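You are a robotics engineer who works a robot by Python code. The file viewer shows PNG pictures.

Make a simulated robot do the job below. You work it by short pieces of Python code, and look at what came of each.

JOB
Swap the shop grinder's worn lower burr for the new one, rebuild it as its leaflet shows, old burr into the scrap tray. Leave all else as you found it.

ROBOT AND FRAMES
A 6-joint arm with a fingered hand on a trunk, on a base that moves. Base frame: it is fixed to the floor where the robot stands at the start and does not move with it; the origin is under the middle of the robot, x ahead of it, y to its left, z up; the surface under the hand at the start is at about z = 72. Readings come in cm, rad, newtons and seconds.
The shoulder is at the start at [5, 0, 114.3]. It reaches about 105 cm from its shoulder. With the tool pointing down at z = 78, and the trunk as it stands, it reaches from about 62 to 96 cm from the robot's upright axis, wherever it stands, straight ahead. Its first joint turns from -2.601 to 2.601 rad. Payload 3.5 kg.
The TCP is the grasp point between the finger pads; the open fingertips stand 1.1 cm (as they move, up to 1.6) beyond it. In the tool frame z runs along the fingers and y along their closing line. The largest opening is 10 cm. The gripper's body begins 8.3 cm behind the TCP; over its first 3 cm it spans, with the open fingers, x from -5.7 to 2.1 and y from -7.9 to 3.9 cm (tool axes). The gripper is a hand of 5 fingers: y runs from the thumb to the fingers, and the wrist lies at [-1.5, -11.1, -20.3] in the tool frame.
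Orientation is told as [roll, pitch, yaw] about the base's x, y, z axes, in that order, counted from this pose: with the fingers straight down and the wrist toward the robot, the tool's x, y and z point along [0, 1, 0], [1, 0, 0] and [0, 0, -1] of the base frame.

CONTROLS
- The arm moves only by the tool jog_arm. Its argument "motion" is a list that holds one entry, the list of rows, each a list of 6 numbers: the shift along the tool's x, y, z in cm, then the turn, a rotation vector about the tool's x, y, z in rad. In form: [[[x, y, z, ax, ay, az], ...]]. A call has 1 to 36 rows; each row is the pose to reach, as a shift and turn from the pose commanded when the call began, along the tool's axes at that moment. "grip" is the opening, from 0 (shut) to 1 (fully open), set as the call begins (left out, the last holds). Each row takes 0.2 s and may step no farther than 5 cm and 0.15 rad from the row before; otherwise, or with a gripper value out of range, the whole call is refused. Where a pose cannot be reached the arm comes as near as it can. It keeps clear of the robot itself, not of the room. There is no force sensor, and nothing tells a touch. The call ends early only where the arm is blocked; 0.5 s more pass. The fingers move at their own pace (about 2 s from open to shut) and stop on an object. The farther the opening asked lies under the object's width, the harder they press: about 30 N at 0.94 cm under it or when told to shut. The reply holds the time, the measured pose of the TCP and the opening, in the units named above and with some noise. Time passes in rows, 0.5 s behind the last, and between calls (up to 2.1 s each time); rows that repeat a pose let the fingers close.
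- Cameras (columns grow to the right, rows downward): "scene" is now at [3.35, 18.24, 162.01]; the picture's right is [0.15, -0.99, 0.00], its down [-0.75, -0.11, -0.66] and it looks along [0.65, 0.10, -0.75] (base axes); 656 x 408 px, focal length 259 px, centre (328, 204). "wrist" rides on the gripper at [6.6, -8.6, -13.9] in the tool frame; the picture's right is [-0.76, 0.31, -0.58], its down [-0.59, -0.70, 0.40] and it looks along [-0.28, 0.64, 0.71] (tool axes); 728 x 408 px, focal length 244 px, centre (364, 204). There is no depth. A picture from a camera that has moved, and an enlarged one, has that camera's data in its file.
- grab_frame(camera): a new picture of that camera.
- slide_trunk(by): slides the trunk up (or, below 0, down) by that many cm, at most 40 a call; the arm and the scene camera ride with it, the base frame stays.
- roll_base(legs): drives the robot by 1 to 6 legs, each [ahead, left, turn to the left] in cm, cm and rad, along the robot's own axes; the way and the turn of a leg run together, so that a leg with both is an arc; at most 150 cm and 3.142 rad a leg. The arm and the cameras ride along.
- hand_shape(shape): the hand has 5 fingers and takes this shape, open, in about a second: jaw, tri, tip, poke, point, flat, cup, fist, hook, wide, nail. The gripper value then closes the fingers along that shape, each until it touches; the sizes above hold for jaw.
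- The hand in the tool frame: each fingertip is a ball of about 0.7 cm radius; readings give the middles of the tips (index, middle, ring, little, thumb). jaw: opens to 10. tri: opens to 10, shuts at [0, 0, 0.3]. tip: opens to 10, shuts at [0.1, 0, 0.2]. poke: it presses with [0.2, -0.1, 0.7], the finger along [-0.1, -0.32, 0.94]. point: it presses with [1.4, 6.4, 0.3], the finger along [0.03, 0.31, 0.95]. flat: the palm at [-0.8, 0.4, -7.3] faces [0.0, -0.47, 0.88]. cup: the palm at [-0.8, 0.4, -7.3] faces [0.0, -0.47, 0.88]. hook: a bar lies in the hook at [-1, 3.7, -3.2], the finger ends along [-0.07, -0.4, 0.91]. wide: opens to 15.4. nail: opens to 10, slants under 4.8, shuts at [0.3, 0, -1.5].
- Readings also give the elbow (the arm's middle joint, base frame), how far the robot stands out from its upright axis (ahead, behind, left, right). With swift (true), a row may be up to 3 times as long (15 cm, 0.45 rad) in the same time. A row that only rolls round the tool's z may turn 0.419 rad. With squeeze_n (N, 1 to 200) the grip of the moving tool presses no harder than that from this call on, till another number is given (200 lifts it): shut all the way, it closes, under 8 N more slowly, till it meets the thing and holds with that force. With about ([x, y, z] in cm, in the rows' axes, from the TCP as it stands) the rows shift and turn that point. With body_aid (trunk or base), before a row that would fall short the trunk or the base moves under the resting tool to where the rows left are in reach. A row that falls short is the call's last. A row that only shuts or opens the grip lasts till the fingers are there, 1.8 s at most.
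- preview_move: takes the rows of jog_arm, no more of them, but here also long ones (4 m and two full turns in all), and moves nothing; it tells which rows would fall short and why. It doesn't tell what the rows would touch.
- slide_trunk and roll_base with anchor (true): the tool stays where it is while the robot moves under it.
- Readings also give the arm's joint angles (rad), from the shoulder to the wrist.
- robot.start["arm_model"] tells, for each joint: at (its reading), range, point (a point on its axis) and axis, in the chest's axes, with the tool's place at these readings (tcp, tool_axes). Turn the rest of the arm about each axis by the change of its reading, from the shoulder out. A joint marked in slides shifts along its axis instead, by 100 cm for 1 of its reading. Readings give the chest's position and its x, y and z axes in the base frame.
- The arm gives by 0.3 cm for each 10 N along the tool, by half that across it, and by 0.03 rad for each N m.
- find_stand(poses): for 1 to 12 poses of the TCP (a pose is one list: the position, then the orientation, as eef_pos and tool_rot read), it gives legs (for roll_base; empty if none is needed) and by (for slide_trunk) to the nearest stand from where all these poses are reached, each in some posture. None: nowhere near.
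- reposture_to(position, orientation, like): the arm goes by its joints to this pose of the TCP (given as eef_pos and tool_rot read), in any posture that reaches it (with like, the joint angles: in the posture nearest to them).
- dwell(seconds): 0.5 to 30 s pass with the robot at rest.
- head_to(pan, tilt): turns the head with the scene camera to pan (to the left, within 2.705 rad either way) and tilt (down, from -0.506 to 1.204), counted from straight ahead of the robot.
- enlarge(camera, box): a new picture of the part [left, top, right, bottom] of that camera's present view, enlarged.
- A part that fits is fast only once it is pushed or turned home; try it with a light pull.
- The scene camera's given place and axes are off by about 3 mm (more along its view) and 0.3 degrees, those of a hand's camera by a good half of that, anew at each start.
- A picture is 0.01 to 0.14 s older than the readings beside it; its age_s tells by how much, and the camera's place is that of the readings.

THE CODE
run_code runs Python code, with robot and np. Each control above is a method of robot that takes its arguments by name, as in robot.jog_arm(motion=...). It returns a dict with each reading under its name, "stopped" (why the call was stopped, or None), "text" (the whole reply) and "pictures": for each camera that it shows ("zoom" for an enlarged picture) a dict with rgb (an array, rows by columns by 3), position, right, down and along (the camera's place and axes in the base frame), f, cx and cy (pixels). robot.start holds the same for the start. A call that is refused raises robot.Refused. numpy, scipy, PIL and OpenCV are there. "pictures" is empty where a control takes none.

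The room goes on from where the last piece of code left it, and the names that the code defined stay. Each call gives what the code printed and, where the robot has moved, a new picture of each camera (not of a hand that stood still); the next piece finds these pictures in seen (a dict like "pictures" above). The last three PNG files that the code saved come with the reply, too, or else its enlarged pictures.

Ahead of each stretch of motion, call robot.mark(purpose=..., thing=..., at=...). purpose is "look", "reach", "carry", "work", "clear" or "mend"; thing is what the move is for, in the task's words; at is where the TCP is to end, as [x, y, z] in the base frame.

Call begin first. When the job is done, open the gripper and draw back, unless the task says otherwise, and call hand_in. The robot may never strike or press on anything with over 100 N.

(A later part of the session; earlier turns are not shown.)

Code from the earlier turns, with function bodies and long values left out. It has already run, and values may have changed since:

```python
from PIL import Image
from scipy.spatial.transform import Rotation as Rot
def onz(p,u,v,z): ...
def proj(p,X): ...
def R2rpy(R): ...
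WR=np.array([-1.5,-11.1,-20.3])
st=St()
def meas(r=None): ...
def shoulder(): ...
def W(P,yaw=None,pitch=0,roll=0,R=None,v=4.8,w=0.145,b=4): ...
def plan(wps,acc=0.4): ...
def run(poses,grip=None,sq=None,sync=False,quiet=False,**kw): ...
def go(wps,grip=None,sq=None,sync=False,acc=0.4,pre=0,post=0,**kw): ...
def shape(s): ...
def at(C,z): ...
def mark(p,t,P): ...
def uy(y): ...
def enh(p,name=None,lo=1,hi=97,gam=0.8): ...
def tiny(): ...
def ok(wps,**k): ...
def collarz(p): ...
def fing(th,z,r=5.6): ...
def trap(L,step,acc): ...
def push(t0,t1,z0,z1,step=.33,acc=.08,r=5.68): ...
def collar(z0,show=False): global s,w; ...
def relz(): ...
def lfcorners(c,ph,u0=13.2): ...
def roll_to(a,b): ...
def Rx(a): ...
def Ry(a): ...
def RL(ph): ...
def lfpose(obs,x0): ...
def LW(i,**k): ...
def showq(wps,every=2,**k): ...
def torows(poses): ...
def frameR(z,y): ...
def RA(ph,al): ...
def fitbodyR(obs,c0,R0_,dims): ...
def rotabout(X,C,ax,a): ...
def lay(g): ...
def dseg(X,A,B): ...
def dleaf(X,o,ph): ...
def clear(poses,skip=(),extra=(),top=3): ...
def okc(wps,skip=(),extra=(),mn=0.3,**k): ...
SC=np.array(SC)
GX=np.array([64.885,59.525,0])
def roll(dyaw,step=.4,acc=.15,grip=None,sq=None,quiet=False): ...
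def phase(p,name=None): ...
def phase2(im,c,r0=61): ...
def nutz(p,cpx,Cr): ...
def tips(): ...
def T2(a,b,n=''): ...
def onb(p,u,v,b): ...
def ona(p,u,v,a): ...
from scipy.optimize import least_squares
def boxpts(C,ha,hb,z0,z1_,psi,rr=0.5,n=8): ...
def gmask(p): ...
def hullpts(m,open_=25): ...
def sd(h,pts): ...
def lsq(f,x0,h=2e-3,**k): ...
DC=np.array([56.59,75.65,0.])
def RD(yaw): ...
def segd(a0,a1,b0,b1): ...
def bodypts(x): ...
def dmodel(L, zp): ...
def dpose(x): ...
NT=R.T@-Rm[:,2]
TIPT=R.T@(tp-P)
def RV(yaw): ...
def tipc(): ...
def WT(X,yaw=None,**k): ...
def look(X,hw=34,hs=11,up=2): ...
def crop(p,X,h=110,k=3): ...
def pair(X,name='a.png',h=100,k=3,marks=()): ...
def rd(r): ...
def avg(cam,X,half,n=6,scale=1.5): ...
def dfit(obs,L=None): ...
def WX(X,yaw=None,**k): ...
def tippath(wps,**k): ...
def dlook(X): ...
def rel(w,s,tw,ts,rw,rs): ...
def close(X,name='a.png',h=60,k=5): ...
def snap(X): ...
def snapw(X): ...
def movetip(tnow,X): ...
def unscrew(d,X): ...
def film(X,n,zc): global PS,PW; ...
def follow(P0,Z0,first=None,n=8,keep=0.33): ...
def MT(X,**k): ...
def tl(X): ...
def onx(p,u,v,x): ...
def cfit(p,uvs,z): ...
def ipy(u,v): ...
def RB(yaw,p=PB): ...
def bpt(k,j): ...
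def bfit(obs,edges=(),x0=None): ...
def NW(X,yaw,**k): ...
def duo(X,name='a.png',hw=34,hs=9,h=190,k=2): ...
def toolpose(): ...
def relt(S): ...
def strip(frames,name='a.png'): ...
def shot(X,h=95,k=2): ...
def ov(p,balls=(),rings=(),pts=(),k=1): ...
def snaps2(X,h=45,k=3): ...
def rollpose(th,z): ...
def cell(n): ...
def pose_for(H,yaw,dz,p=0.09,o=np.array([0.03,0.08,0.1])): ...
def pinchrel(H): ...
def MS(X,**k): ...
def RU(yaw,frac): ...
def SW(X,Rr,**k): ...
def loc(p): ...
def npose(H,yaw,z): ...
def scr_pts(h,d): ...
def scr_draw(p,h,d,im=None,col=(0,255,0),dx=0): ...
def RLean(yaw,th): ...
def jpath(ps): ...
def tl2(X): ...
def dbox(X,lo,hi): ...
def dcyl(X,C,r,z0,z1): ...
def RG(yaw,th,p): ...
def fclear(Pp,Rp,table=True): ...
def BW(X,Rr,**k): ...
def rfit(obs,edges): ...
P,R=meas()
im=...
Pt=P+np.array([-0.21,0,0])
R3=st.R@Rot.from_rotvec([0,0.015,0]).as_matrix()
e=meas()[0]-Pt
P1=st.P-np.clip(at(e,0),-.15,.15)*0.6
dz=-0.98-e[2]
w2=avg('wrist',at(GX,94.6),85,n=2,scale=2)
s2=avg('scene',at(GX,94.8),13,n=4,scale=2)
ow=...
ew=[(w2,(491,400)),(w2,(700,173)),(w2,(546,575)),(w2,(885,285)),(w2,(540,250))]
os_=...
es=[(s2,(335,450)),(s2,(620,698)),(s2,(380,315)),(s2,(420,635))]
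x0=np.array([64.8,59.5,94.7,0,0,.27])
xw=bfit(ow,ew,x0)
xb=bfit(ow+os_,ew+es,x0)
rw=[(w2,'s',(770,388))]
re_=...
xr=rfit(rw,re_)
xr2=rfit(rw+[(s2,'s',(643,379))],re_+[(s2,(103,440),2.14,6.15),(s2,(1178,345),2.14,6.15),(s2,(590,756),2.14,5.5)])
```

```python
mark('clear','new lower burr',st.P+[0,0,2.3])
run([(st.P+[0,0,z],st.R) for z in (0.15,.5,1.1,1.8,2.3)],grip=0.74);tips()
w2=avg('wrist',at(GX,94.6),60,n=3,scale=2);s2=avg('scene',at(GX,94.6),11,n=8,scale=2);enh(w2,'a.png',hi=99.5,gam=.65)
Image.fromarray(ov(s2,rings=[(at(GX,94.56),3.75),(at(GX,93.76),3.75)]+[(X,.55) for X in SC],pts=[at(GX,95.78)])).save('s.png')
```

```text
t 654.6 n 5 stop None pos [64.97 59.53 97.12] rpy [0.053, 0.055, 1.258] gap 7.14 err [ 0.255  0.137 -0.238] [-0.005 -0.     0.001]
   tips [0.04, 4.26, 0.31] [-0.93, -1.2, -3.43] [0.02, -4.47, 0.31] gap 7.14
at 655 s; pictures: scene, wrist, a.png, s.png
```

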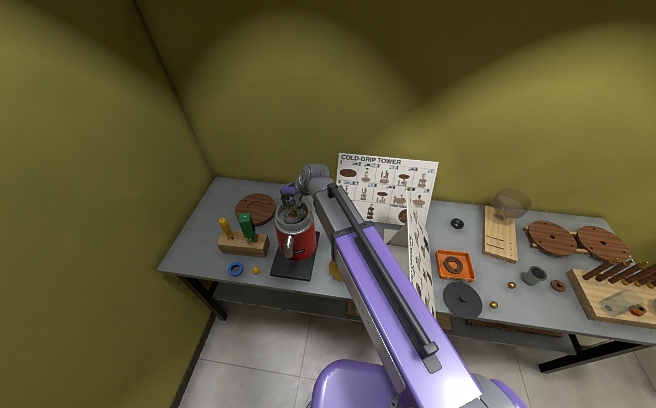

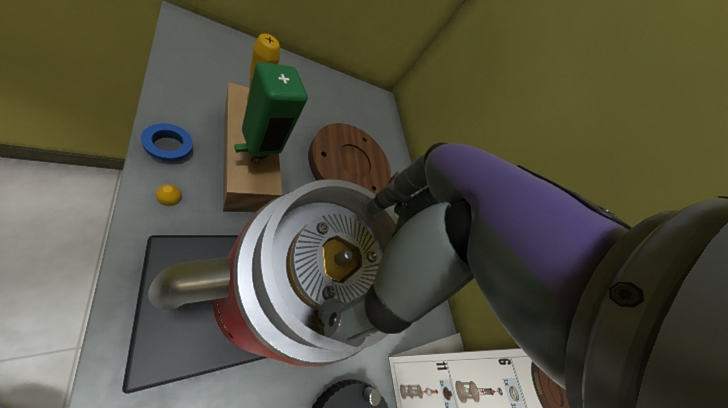

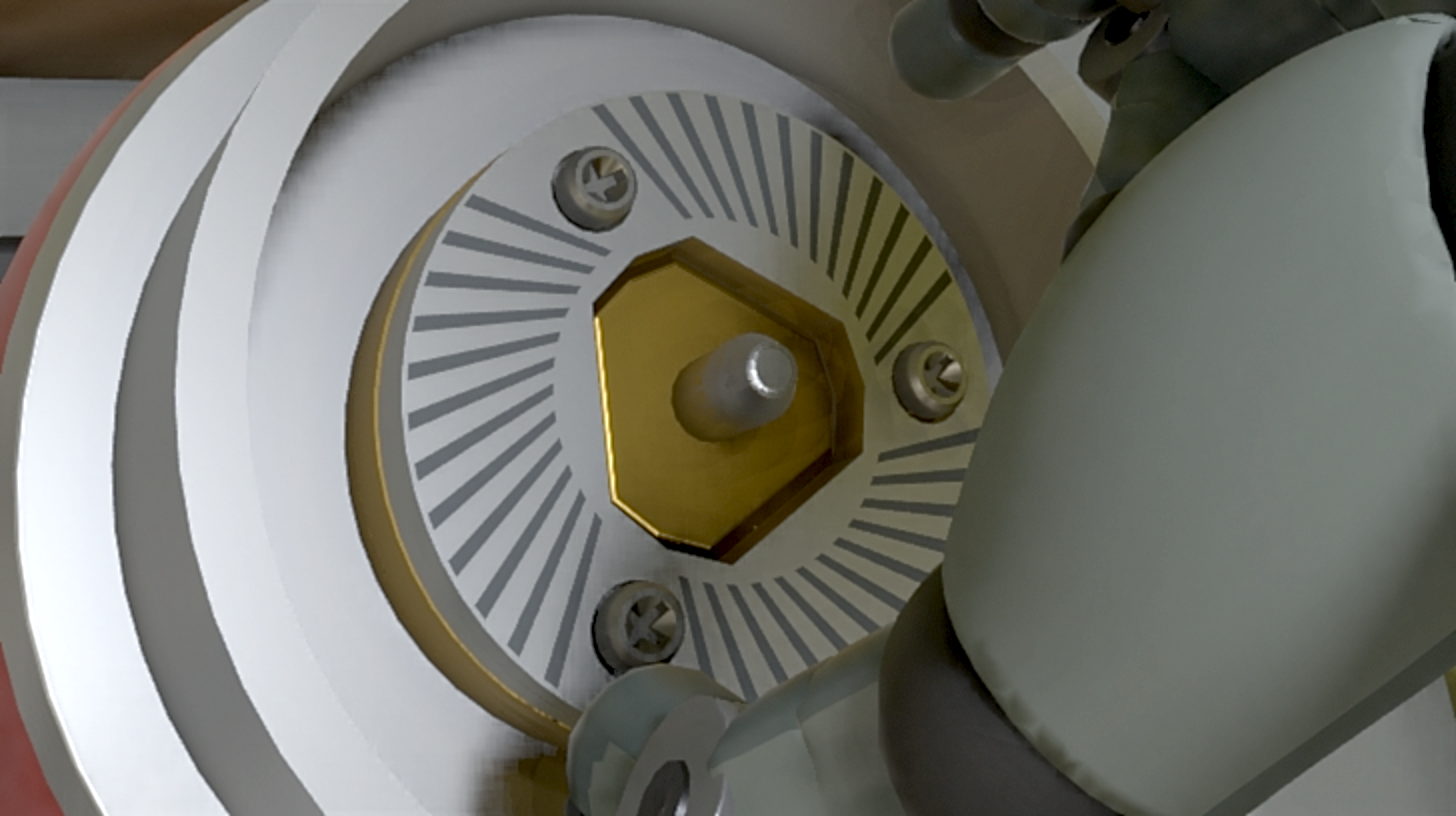

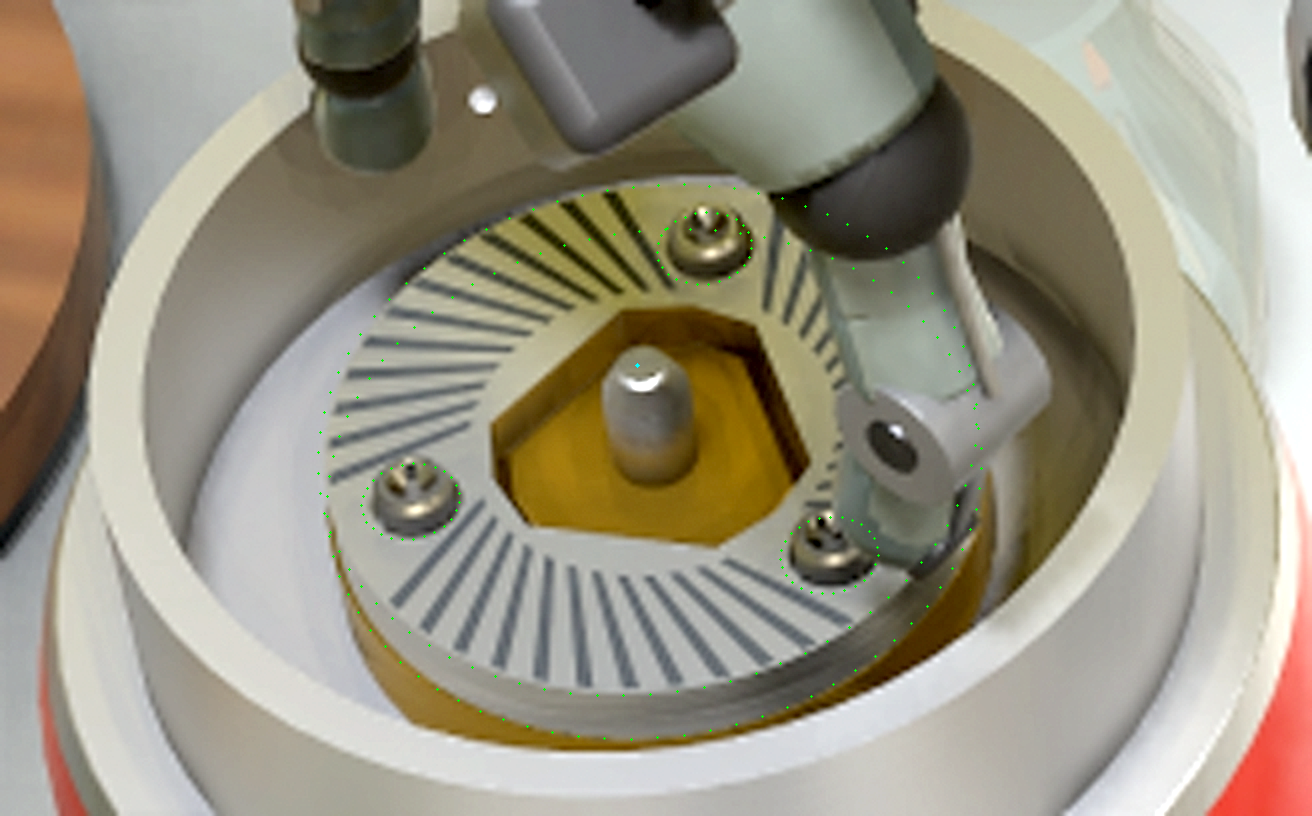

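```python
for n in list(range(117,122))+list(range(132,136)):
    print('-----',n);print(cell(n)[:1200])
w4=avg('wrist',at(DC,87),62,n=2,scale=1.5);s4=avg('scene',at(DC,87),24,n=4,scale=1.5);enh(w4,'a.png');enh(s4,'s.png',hi=99)
```

```text
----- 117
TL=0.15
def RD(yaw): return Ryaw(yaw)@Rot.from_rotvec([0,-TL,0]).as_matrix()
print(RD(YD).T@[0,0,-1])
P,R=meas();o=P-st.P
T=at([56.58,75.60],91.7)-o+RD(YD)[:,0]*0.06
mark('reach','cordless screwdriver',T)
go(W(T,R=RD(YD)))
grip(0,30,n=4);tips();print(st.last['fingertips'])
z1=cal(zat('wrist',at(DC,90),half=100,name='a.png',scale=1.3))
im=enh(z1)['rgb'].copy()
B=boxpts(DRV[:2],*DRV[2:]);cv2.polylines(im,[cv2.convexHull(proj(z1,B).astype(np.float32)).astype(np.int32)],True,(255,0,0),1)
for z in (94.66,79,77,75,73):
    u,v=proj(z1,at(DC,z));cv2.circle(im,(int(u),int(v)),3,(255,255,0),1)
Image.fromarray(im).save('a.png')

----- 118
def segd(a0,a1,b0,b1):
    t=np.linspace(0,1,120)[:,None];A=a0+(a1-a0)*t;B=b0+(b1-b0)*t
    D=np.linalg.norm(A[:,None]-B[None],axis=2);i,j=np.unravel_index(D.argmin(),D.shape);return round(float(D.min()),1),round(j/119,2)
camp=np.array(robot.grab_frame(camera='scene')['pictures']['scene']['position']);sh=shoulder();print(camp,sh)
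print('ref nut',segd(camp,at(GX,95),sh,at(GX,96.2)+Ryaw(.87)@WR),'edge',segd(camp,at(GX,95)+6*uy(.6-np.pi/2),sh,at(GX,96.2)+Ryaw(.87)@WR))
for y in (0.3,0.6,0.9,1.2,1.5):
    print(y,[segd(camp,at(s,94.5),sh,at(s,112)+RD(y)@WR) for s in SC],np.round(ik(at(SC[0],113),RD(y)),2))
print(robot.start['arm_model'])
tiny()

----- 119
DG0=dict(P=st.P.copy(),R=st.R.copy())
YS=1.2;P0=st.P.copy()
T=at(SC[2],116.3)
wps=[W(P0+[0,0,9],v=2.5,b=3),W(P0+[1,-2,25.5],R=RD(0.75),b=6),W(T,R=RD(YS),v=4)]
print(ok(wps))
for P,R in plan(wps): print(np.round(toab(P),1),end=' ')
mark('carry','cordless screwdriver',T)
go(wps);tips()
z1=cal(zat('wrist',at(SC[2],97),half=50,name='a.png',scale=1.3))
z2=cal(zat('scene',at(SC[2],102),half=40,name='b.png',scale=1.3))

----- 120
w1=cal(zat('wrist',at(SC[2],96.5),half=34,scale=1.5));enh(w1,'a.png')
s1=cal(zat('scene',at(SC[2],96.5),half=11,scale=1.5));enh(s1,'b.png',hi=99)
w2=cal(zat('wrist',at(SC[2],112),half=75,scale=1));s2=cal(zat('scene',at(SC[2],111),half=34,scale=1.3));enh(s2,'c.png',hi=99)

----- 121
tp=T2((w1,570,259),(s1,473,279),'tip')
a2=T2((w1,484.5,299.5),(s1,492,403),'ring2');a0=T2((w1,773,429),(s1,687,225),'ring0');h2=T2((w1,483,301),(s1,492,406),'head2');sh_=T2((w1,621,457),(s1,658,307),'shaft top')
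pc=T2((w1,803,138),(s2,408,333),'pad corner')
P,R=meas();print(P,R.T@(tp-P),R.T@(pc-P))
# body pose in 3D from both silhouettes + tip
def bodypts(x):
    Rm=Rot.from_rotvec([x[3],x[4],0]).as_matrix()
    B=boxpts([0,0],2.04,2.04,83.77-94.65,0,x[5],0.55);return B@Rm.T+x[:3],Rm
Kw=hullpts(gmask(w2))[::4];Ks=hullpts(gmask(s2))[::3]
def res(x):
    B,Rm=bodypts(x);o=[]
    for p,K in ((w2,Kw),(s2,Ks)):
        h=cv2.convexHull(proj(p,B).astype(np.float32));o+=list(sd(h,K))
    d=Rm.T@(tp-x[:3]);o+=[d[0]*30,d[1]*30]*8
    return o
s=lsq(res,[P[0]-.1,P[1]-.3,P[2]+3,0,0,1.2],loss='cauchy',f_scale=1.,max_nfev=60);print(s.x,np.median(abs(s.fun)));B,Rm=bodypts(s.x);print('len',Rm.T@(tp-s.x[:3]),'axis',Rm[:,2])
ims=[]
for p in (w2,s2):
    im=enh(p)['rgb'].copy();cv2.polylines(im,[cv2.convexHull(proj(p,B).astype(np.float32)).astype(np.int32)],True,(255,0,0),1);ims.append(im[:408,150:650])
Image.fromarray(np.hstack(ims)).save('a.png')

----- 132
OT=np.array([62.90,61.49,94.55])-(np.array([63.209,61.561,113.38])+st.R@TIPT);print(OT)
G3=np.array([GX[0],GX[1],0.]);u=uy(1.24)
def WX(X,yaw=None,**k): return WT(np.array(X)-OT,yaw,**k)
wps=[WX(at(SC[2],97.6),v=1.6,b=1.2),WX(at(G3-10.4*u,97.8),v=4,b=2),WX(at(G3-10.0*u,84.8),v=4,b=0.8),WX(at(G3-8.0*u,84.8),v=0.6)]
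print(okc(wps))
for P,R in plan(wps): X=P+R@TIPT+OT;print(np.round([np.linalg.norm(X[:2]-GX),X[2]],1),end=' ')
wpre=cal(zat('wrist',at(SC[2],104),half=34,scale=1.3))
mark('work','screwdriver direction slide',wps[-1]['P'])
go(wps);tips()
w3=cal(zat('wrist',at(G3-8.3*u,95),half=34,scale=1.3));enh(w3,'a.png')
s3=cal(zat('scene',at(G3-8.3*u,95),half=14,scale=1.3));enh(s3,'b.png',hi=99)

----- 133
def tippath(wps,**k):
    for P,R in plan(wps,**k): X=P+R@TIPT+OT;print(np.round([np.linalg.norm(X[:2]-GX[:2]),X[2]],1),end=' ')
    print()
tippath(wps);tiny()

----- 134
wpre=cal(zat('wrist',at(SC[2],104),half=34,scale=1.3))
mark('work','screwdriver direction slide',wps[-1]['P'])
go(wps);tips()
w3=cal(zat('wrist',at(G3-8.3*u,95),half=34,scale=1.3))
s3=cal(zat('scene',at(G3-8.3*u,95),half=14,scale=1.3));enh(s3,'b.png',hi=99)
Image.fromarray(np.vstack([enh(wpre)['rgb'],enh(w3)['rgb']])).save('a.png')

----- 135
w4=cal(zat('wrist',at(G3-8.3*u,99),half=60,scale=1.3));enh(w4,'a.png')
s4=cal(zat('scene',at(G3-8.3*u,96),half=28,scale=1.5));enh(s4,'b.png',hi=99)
at 655 s; pictures: a.png, s.png
```

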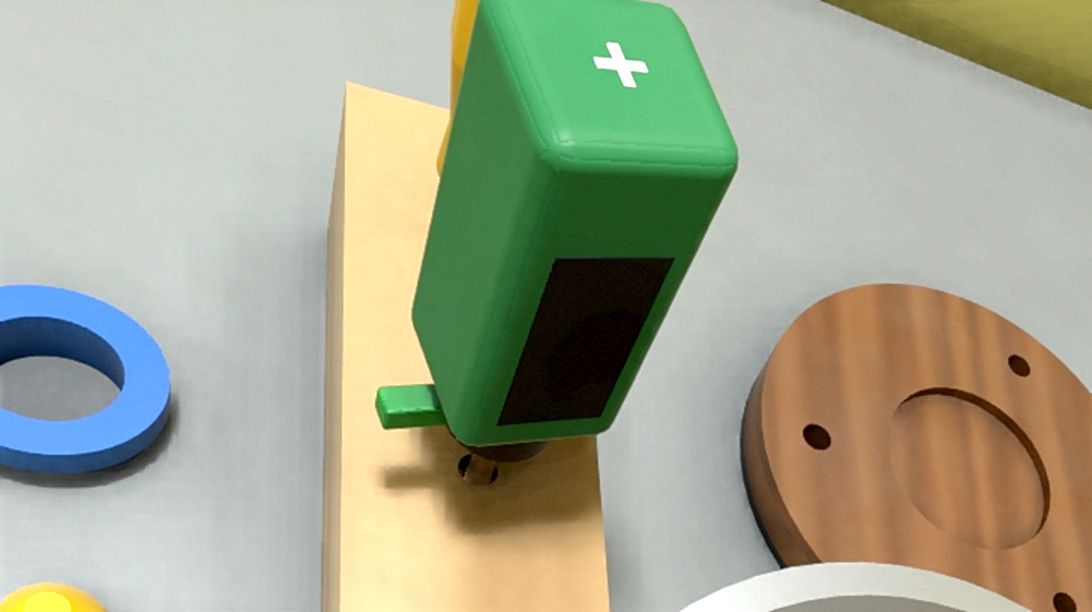

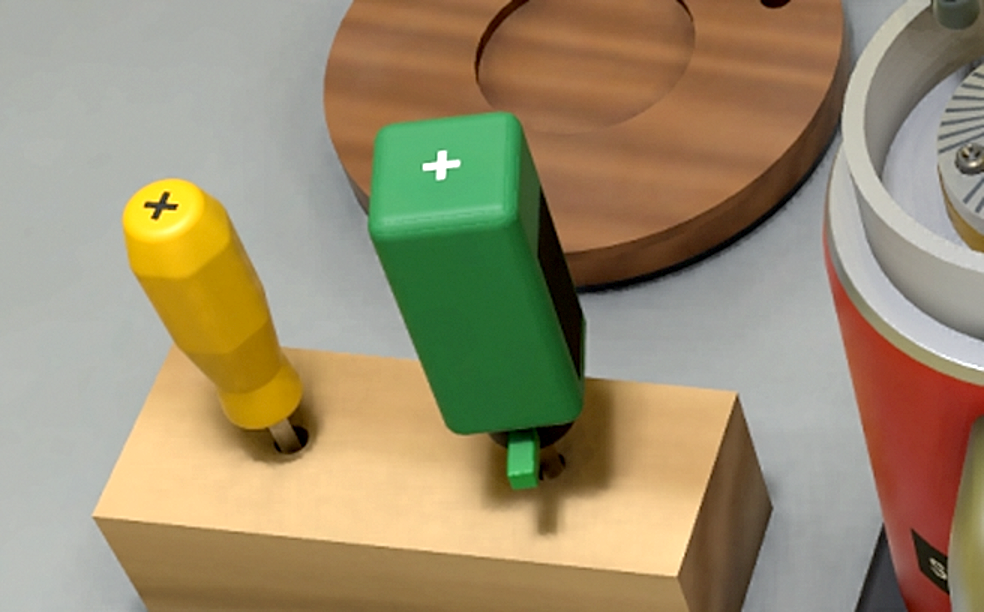

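```python
import inspect
w4=avg('wrist',at(DC,89),70,n=3,scale=1.5);s4=avg('scene',at(DC,89),22,n=4,scale=1.5);enh(w4,'a.png');enh(s4,'b.png',hi=99)
print(w4['position'],s4['position'])
```

```text
[ 57.034  53.849 111.644] [ 15.761  23.664 168.249]
at 655 s; pictures: a.png, b.png
```

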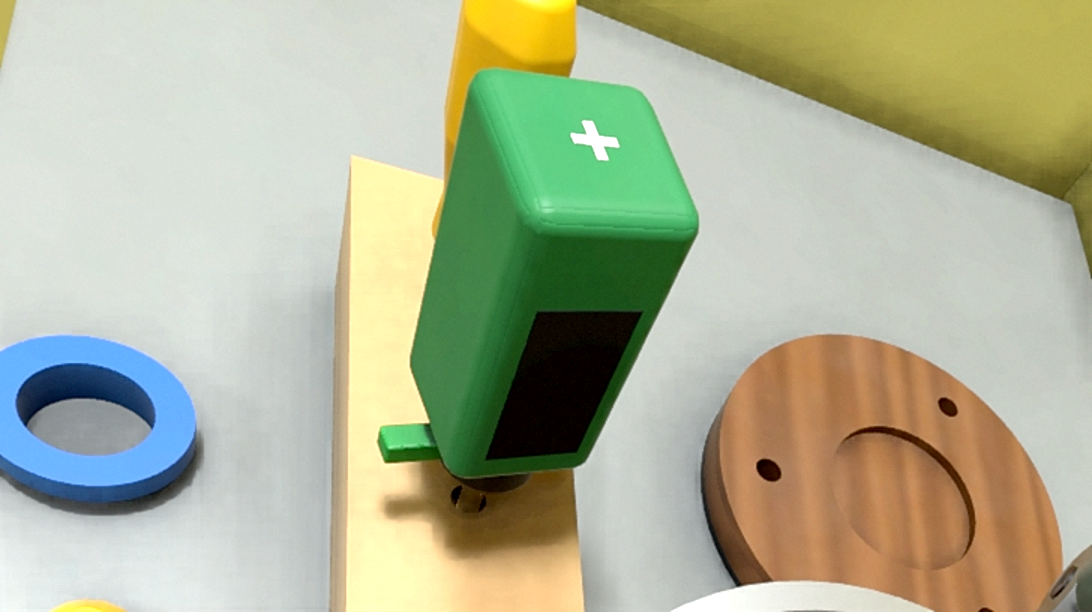

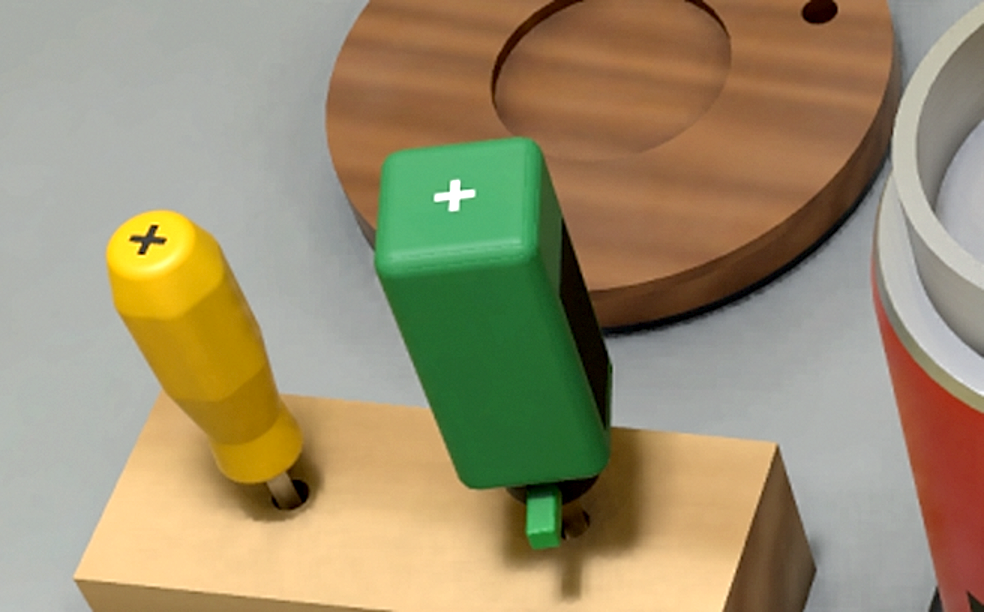

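```python
top=T2((w4,595,140),(s4,454,195),'plus');hole=T2((w4,469,499),(s4,573,521),'hole')
obs=[(w4,(-1.3,-2.05,-3.05),(535,312)),(w4,(1.3,-2.05,-3.05),(643,312)),(w4,(-1.3,-2.05,-9.45),(485,459)),(w4,(1.3,-2.05,-9.45),(579,457)),(w4,(0,0,0),(595,140)),(s4,(0,0,0),(454,195)),(s4,(-1.3,-2.05,-3.05),(561,220)),(s4,(-1.3,-2.05,-9.45),(606,428))]
def res(x):
    Rm=dpose(x);o=[]
    for p,m,uv in obs:
        X=x[:3]+Rm@np.array(m);o+=list((proj(p,X)-uv)*np.linalg.norm(X-p['position'])/p['f'])
    return o
s_=least_squares(res,[56.4,75.5,94.7,0,0,.7]);print(s_.x,np.round(s_.fun,2));Rm=dpose(s_.x)
print('at hole level',s_.x[:3]-15.6*Rm[:,2],'grip level',s_.x[:3]-3.05*Rm[:,2])
for a,b in (((381,429),(526,523)),((385,460),(560,548)),((385,441),(560,522))):
    X=T2((w4,*a),(s4,*b),'tab');print('   in driver',Rm.T@(X-s_.x[:3]))
for p,uvs in ((w4,[(474,68),(645,90),(700,222),(535,210)]),(s4,[(388,152),(538,137),(535,250),(380,262)])):
    X=[onz(p,*uv,top[2]-0.15) for uv in uvs];print([round(float(np.arctan2(*(X[(i+1)%4]-X[i])[1::-1])%(np.pi/2)),3) for i in range(4)],np.mean(X,0))
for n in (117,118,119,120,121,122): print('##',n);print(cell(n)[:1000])
tiny()
```

```text
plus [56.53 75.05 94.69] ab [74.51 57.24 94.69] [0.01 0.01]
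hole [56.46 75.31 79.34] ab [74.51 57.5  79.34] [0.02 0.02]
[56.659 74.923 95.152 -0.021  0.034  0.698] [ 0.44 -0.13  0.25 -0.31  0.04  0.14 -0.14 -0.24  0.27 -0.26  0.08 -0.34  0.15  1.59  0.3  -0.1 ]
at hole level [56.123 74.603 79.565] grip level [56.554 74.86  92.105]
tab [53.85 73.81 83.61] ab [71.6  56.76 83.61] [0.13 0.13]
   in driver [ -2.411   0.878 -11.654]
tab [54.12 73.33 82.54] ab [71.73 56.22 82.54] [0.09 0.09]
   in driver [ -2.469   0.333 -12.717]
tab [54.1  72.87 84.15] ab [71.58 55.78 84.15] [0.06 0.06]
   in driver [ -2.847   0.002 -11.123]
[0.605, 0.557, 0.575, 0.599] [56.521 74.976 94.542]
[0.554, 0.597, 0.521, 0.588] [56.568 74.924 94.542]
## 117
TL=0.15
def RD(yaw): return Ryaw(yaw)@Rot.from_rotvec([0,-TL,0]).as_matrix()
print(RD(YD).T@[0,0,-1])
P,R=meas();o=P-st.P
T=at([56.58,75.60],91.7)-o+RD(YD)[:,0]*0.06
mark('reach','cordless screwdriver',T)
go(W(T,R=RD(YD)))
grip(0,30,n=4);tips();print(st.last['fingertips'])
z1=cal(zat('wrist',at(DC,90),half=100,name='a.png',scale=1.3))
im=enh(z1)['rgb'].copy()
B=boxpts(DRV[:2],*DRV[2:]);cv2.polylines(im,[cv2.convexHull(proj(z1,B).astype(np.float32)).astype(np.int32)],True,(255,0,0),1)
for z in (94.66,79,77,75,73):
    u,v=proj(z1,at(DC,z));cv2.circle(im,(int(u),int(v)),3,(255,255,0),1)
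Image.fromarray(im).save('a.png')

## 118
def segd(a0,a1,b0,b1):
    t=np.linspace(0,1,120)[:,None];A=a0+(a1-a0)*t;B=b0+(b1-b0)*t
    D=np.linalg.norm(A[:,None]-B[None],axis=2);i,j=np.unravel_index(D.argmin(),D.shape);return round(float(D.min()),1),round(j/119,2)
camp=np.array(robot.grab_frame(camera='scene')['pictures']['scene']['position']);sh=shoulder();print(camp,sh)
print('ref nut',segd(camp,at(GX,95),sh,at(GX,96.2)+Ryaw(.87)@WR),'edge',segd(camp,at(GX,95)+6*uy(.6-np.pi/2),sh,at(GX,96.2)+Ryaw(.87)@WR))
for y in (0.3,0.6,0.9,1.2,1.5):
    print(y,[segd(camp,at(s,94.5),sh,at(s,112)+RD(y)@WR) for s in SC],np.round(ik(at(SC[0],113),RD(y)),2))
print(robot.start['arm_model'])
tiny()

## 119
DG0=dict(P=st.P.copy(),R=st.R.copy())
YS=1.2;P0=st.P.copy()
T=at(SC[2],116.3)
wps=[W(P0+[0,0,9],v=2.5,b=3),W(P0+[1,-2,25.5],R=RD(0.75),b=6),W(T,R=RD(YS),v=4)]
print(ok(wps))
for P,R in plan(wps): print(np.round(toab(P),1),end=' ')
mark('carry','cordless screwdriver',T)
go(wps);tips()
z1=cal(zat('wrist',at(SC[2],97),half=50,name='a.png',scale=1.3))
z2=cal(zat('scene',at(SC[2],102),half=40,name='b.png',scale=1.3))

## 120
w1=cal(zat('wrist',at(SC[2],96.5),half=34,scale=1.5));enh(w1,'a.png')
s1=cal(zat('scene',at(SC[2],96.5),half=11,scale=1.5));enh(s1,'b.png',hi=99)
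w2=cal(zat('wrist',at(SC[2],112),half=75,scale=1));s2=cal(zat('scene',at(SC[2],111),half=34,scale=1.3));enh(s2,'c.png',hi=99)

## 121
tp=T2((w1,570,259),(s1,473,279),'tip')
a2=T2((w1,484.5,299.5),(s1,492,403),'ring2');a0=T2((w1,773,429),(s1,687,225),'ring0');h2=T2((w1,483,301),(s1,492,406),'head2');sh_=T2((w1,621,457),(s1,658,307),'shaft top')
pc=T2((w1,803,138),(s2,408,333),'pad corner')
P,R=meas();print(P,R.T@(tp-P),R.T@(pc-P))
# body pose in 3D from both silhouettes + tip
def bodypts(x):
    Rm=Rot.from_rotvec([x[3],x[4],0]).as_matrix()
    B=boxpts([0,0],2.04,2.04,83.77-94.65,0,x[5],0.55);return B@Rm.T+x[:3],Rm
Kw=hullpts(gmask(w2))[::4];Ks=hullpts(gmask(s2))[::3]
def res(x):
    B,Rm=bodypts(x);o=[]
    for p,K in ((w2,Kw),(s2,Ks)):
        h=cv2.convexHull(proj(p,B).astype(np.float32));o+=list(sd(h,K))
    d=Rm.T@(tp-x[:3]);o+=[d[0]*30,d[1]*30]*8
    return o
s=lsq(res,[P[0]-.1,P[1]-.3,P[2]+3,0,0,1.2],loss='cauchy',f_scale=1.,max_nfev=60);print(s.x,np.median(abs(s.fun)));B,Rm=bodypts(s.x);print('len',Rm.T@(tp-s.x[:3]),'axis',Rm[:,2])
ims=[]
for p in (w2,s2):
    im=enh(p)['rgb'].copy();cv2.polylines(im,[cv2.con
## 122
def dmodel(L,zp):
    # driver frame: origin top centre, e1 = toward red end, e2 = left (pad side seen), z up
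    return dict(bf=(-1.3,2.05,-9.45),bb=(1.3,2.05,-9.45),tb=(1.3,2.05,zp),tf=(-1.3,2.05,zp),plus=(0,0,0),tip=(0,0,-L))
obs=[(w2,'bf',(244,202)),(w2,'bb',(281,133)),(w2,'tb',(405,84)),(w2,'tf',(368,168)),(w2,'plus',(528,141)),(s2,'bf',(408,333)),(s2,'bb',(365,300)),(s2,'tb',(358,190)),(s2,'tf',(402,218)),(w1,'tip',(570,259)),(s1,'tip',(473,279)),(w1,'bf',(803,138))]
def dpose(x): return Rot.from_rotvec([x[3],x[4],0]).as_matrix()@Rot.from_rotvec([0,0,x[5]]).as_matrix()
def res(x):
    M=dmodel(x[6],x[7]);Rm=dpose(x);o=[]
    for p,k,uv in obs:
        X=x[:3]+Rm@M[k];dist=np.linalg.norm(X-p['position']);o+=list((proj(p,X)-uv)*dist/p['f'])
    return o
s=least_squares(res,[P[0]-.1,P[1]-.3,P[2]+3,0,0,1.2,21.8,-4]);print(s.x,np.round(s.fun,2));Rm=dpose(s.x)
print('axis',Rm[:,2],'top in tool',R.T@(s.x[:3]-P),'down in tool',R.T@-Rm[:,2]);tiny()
at 655 s; pictures: t.png
```

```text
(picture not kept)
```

```python
YB=0.575;Rg=RD(YB)
DGP=np.array([56.52,75.08,91.62])+0.06*Rg[:,0]
mark('reach','cordless screwdriver',DGP)
wps=[W(st.P+[-0.2,0.3,3.0],v=2.5,b=2),W(DGP+[0.2,-0.5,7.0],R=Rg,v=4.5)]
print(okc(wps),len(plan(wps)))
assert ok(wps)
go(wps);shape('tri');tips()
w4=avg('wrist',at(DC,88),80,n=2,scale=1.5);s4=avg('scene',at(DC,90),24,n=3,scale=1.5);enh(w4,'a.png');enh(s4,'b.png',hi=99)
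```

```text
clear: [(('tips', 'green'), 2.8, 9), (('tips', 'body'), 3.4, 1), (('tips', 'spout'), 7.5, 1)]
True 9
t 656.8 n 9 stop None pos [56.87 74.8  98.23] rpy [-0.155, 0.005, 0.575] gap 7.46 err [ 0.182  0.17  -0.381] [-0.007  0.001  0.   ]
t 657.7 tri 9.77 [[0.81, 5.55, 0.07], [-0.89, 5.08, 0.35], [-2.32, -1.73, -3.93], [-3.25, -1.6, -4.87], [-0.05, -5.82, 0.33]] [56.86, 74.77, 98.22]
   tips [0.81, 5.55, 0.07] [-0.89, 5.08, 0.35] [-0.05, -5.82, 0.33] gap 9.77
at 658 s; pictures: scene, wrist, a.png, b.png
```

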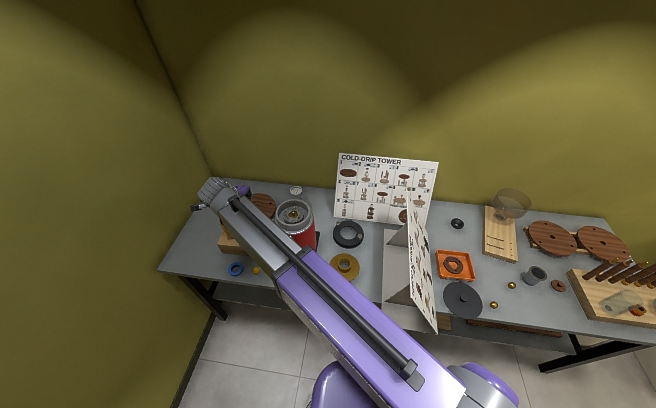

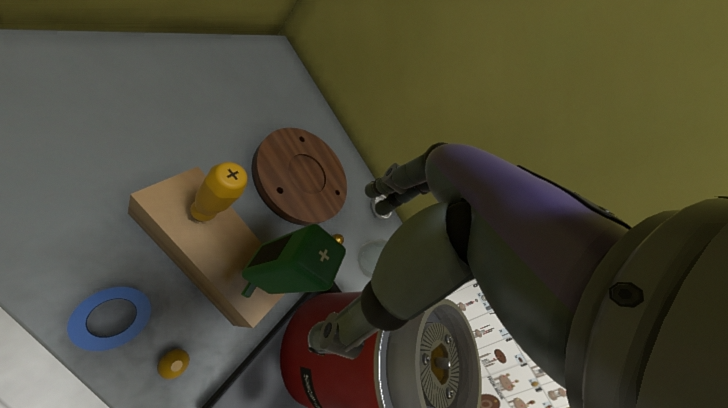

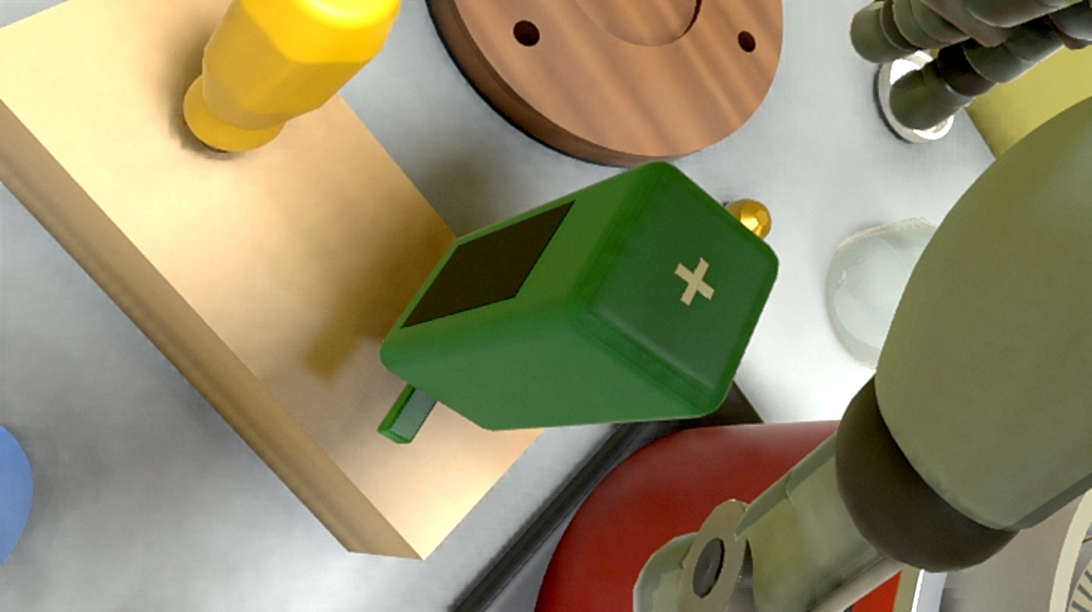

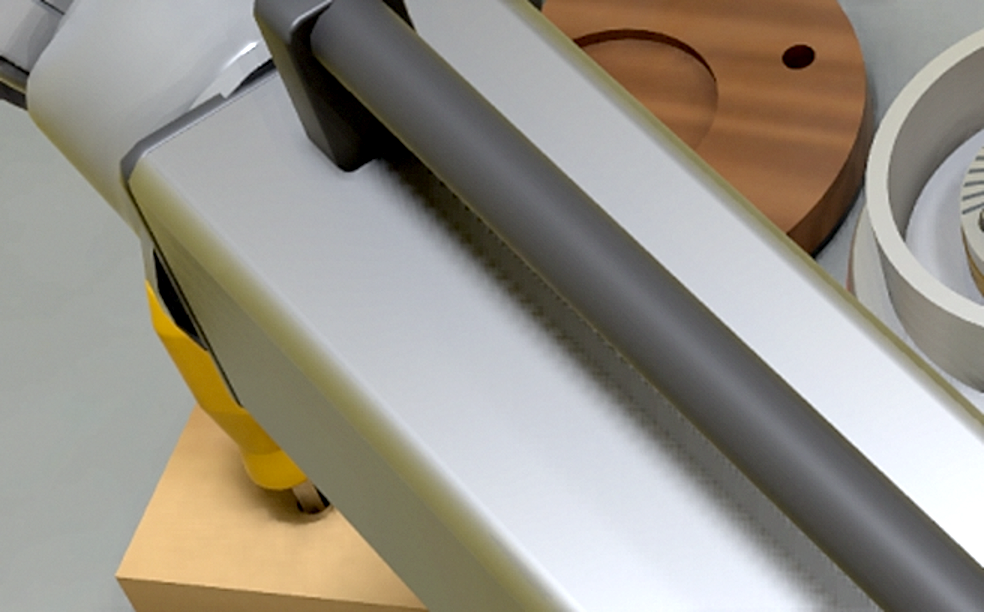

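```python
print(onz(w4,694,281,94.68))
obs2=[(w4,(-1.3,2.05,-3.05),(515,296)),(w4,(1.3,2.05,-3.05),(576,199)),(w4,(-1.3,2.05,-9.45),(401,328)),(w4,(1.3,2.05,-9.45),(455,247)),(w4,(0,0,0),(694,281))]
for o_ in (obs2,obs2+obs[:5]):
    def res(x):
        Rm=dpose(x);o=[]
        for p,m,uv in o_:
            X=x[:3]+Rm@np.array(m);o+=list((proj(p,X)-uv)*np.linalg.norm(X-p['position'])/p['f'])
        return o+[(x[2]-94.68)*2]
    s_=least_squares(res,[56.4,75.5,94.7,0,0,.7]);print(s_.x,np.round(s_.fun,2));Rm=dpose(s_.x)
    print('at hole level',s_.x[:3]-15.6*Rm[:,2],'grip level',s_.x[:3]-3.05*Rm[:,2])
print(T2((w4,694,281),(obs[4][0],595,140),'plus'));tiny()
```

```text
[56.268 75.112 94.68 ]
[56.312 75.131 94.677  0.024  0.004  0.584] [-0.01  0.03 -0.01  0.01 -0.06  0.03  0.07 -0.04  0.02 -0.04 -0.01]
at hole level [56.242 75.501 79.082] grip level [56.298 75.204 91.628]
[56.471 75.129 94.583  0.021  0.002  0.612] [ 0.1   0.06  0.03  0.01  0.1   0.07  0.15 -0.04  0.09 -0.09  0.03 -0.04 -0.06 -0.11 -0.03  0.02 -0.13 -0.23 -0.07 -0.   -0.19]
at hole level [56.438 75.456 78.986] grip level [56.465 75.193 91.534]
plus [56.46 75.12 94.55] ab [74.46 57.33 94.55] [0.09 0.09]
[56.455 75.124 94.55 ]
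at 658 s; pictures: t.png
```

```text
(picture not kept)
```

```python
O=np.array([0.17,0.15,-0.3]);Rg=RD(0.59)
T=np.array([56.35,75.2,91.62])+0.06*Rg[:,0]-O
mark('reach','cordless screwdriver',T)
go([W(T,R=Rg,v=2.5)],grip=0.62);tips()
e=meas()[0]-(T+O);print(e)
T=T-0.7*np.array([e[0],e[1],0])
run([(T,Rg)]*3,grip=0,sq=26);tips()
w4=avg('wrist',at(DC,90),100,n=1,scale=1.3);enh(w4,'a.png')
```

```text
t 659.0 n 4 stop None pos [56.32 75.08 91.52] rpy [-0.158, 0.007, 0.584] gap 6.46 err [ 0.173 -0.019 -0.391] [-0.011  0.001 -0.006]
   tips [0.84, 3.9, 0.42] [-0.91, 3.7, 0.41] [-0.02, -3.95, 0.32] gap 6.46
[ 0.003 -0.169 -0.091]
t 660.2 n 3 stop None pos [56.37 75.27 91.62] rpy [-0.158, 0.007, 0.584] gap 4.6 err [ 0.225  0.052 -0.291] [-0.011  0.001 -0.006]
   tips [0.74, 3.22, 0.42] [-0.9, 2.42, 0.44] [0.0, -3.04, 0.31] gap 4.6
at 660 s; pictures: scene, wrist, a.png
```

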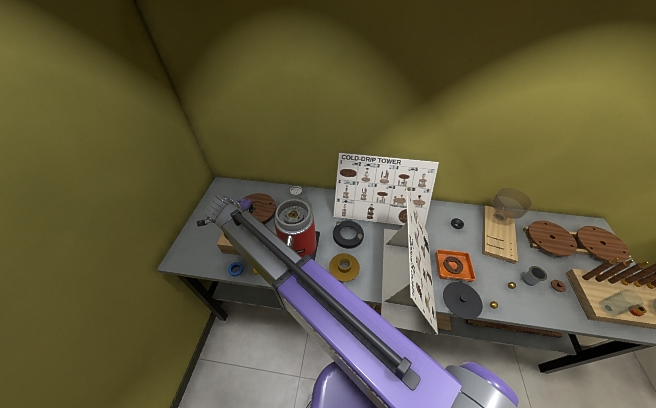

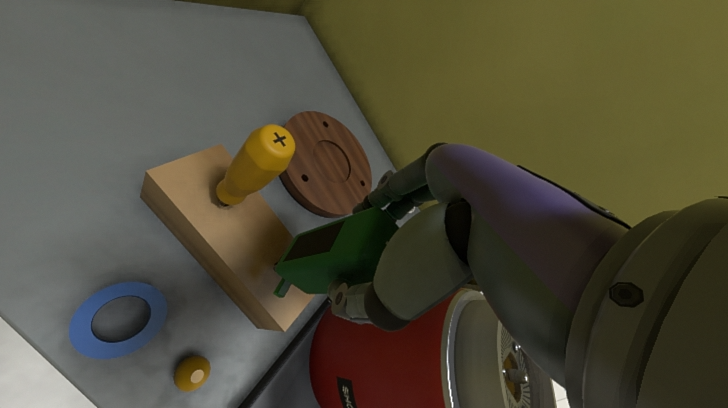

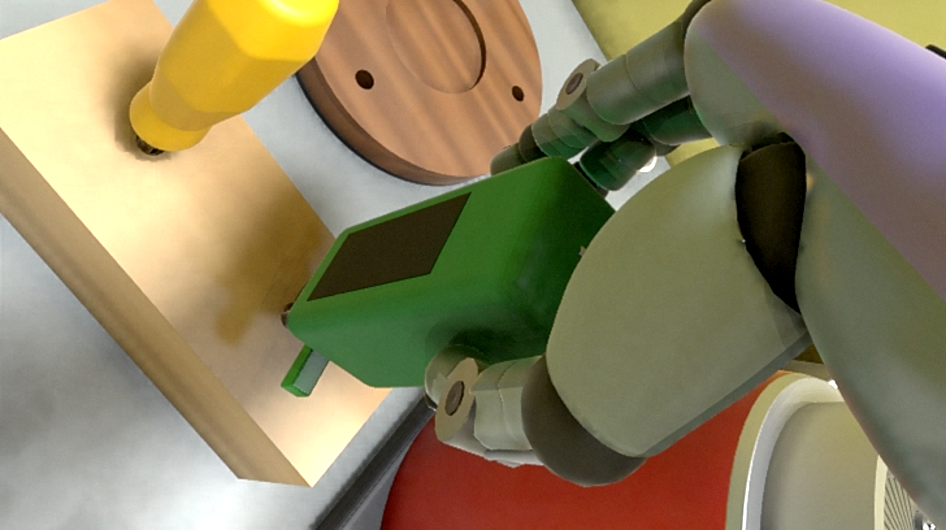

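```python
r=robot.grab_frame(camera='wrist');print(r.get('t'),r.get('fingertips'),r.get('finger_gap'),r.get('eef_pos'))
obs2=[(w4,(-1.3,2.05,-3.05),(430,273)),(w4,(1.3,2.05,-3.05),(470,193)),(w4,(-1.3,2.05,-9.45),(307,301)),(w4,(1.3,2.05,-9.45),(347,235))]
def padfit(o_,prior=None):
    P,R=meas()
    def res(x):
        Rm=dpose(x);o=[]
        for p,m,uv in o_:
            X=x[:3]+Rm@np.array(m);o+=list((proj(p,X)-uv)*np.linalg.norm(X-p['position'])/p['f'])
        return o+(prior(x,Rm) if prior else [])
    s_=least_squares(res,[P[0]-.1,P[1]-.3,P[2]+3,0,0,R2rpy(R)[2]]);x=s_.x;Rm=dpose(x)
    print(np.round(x,3),'res',np.round(abs(s_.fun).max(),2),'top in tool',R.T@(x[:3]-P),'down in tool',R.T@-Rm[:,2],'e1 in tool',R.T@Rm[:,0],'tip',x[:3]-22.08*Rm[:,2]);return x
x=padfit(obs2,lambda x,Rm:[(x[2]-94.68)*2]+list((x[:3]-15.6*Rm[:,2]-[56.35,75.5,79.1])[:2]*0.3));tiny()
```

```text
None None None None
[55.944 74.944 94.675  0.029 -0.019  0.592] res 0.05 top in tool [-0.516 -0.557 -3.007] down in tool [0.17  0.039 0.985] e1 in tool [ 0.002  0.999 -0.04 ] tip [56.373 75.575 72.608]
at 660 s; pictures: t.png
```

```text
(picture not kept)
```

```python
Rm=dpose(x)
for z in (-11.0,-11.4,-11.8):
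    print(z,[np.round(Rm.T@(onz(w4,*uv,94.68+z)-x[:3]),2) for uv in [(281,386),(298,396),(293,381),(309,391),(306,346),(328,360)]])
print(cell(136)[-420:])
P,R=meas()
G3=np.array([GX[0],GX[1],0.]);u=uy(1.24)
print(R.T@(x[:3]-22.08*Rm[:,2]-P),TIPT,NT);tiny()
```

```text
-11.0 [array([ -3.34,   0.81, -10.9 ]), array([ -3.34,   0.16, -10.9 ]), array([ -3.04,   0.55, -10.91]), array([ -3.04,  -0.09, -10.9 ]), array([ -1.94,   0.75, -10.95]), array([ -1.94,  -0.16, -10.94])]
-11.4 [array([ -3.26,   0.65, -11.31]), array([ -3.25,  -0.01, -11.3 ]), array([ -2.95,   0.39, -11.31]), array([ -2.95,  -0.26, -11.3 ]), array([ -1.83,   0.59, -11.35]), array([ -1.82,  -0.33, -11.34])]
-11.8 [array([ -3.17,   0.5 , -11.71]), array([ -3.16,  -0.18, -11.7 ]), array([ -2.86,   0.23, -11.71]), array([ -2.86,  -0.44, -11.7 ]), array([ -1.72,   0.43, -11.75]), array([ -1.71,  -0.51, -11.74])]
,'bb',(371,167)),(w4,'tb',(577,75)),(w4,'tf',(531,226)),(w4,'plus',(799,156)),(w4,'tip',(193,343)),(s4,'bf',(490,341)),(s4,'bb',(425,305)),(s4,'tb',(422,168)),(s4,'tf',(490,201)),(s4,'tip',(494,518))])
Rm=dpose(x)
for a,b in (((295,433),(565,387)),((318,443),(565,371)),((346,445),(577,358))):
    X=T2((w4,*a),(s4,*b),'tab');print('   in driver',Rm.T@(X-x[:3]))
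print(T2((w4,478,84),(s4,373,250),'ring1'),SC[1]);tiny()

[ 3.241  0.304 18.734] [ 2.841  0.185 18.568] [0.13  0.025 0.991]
at 660 s; pictures: t.png
```

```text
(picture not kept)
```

```python
TIPT=np.array([3.1,0.25,18.7]);NT=np.array([0.16,0.035,0.986]);NT/=np.linalg.norm(NT);OT=np.array([0.2,0.1,-0.3])
P0=st.P.copy()
Wf=WX(at(G3+10.2*u,84.8),1.22,v=4)
wps=[W(P0+[-0.1,-0.15,9.5],v=2.5,b=2),Wf]
tippath(wps);assert ok(wps)
mark('carry','cordless screwdriver',Wf['P']);go(wps);tips()
w4,s4=dlook(at(G3+10.2*u,84.8))
```

```text
[18.2 73.5] [18.2 75.6] [18.2 77.9] [18.2 80.2] [17.5 82.2] [15.7 82.8] [13.7 83.3] [11.9 83.9] [10.7 84.4] [10.3 84.7] [10.2 84.8] 
t 662.9 n 11 stop None pos [ 68.43  69.57 103.78] rpy [-0.163, 0.038, 1.218] gap 0.0 err [ 0.229  0.132 -0.272] [-0.004 -0.001 -0.002]
   tips [0.96, 0.23, -0.04] [-0.85, 0.15, 0.21] [-0.01, -0.23, 0.13] gap 0.0
at 663 s; pictures: scene, wrist, b.png, c.png
```

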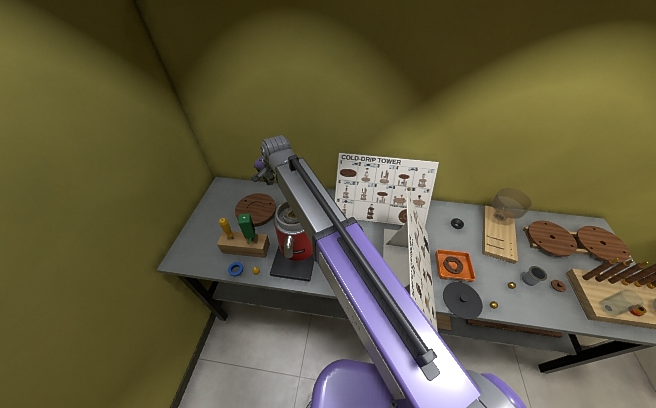

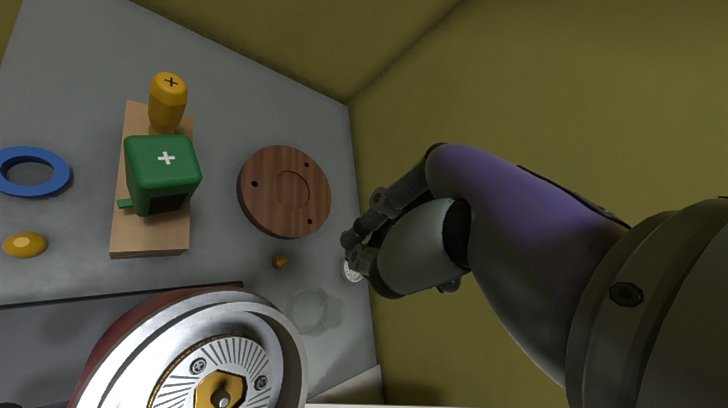

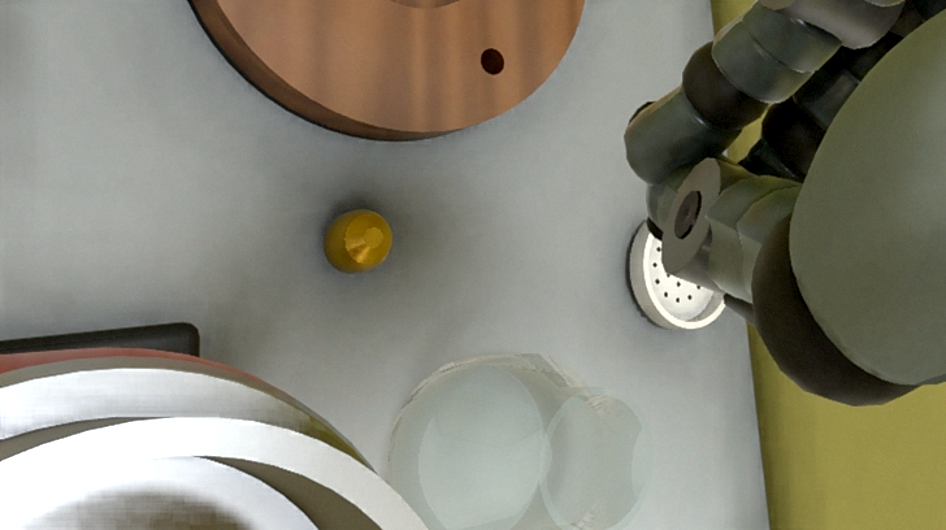

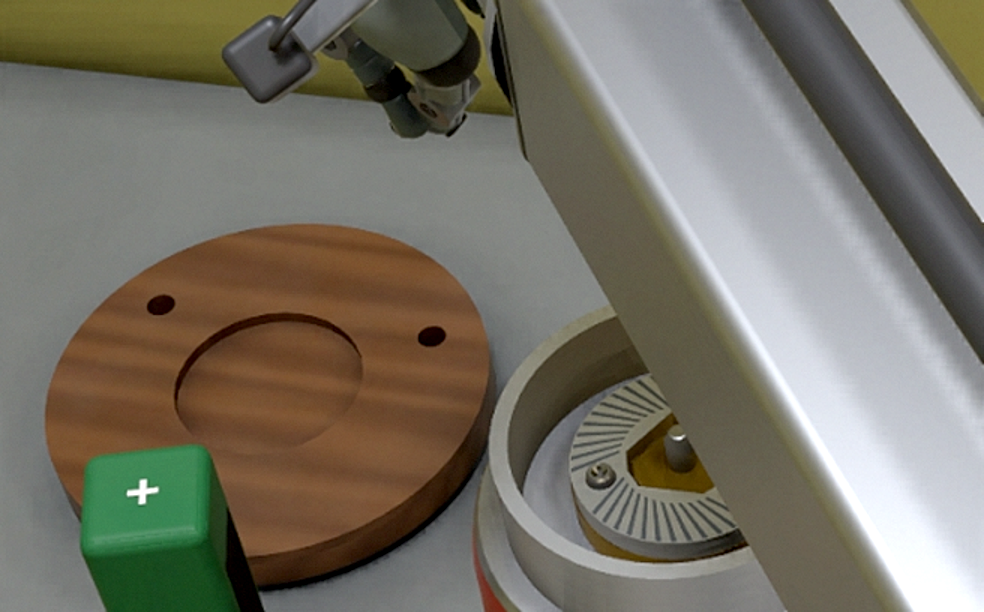

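```python
w4=avg('wrist',at(DC,90),70,n=2,scale=1.5);s4=avg('scene',at(DC,90),22,n=3,scale=1.5);enh(w4,'a.png');enh(s4,'b.png',hi=99)
print({k:v for k,v in st.last.items() if k not in('pictures','text')})
camp=np.array(robot.grab_frame(camera='scene')['pictures']['scene']['position']);sh=shoulder();print(camp,sh)
P,R=meas();print('now',[segd(camp,at(s,94.9),sh,P+R@WR) for s in SC],segd(camp,at(GX,95.7),sh,P+R@WR))
for y in (0.3,0.6,0.9,1.2,1.5,1.8):
    R=RD(y);print(y,[segd(camp,at(s,94.9),sh,at(s,113.5)+R@WR) for s in SC])
```

```text
{'stopped': None, 't': 662.9, 'eef_pos': [68.43, 69.57, 103.78], 'tool_rot': [-0.163, 0.038, 1.218], 'finger_gap': 0.0, 'shape': 'tri', 'fingertips': [[0.96, 0.23, -0.04], [-0.85, 0.15, 0.21], [-2.32, -1.86, -4.33], [-3.13, -1.7, -5.19], [-0.01, -0.23, 0.13]], 'joint angles': [-0.654, 1.628, 0.0, 0.197, 0.051, -1.002, -0.363], 'elbow': [57.12, 52.36, 124.05], "joints allow a turn about the tool's z of": [2.094, -1.047], 'trunk travel left (down, up)': [-70.1, 0.9], 'robot x, y, heading': [17.79, 5.17, 0.272], 'stands out': [71.6, 33.5, 53.9, 31.3], 'chest position': [17.56, 5.23, 120.61], 'chest axes': [[0.9638, 0.2668, -0.0007], [-0.2668, 0.9638, -0.0017], [0.0002, 0.0018, 1.0]], 'head pan, tilt': [0.152, 0.853]}
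[ 15.81  23.73 168.32] [ 22.283   6.537 120.607]
now [(3.7, np.float64(0.7)), (4.0, np.float64(0.66)), (6.4, np.float64(0.69))] (4.6, np.float64(0.69))
0.3 [(2.6, np.float64(0.68)), (2.5, np.float64(0.69)), (1.9, np.float64(0.68))]
0.6 [(4.4, np.float64(0.7)), (4.3, np.float64(0.71)), (3.7, np.float64(0.71))]
0.9 [(6.6, np.float64(0.71)), (6.6, np.float64(0.72)), (5.9, np.float64(0.72))]
1.2 [(9.0, np.float64(0.71)), (9.0, np.float64(0.71)), (8.2, np.float64(0.71))]
1.5 [(11.0, np.float64(0.68)), (11.1, np.float64(0.69)), (10.4, np.float64(0.7))]
1.8 [(12.6, np.float64(0.66)), (12.7, np.float64(0.66)), (12.2, np.float64(0.67))]
at 663 s; pictures: a.png, b.png
```

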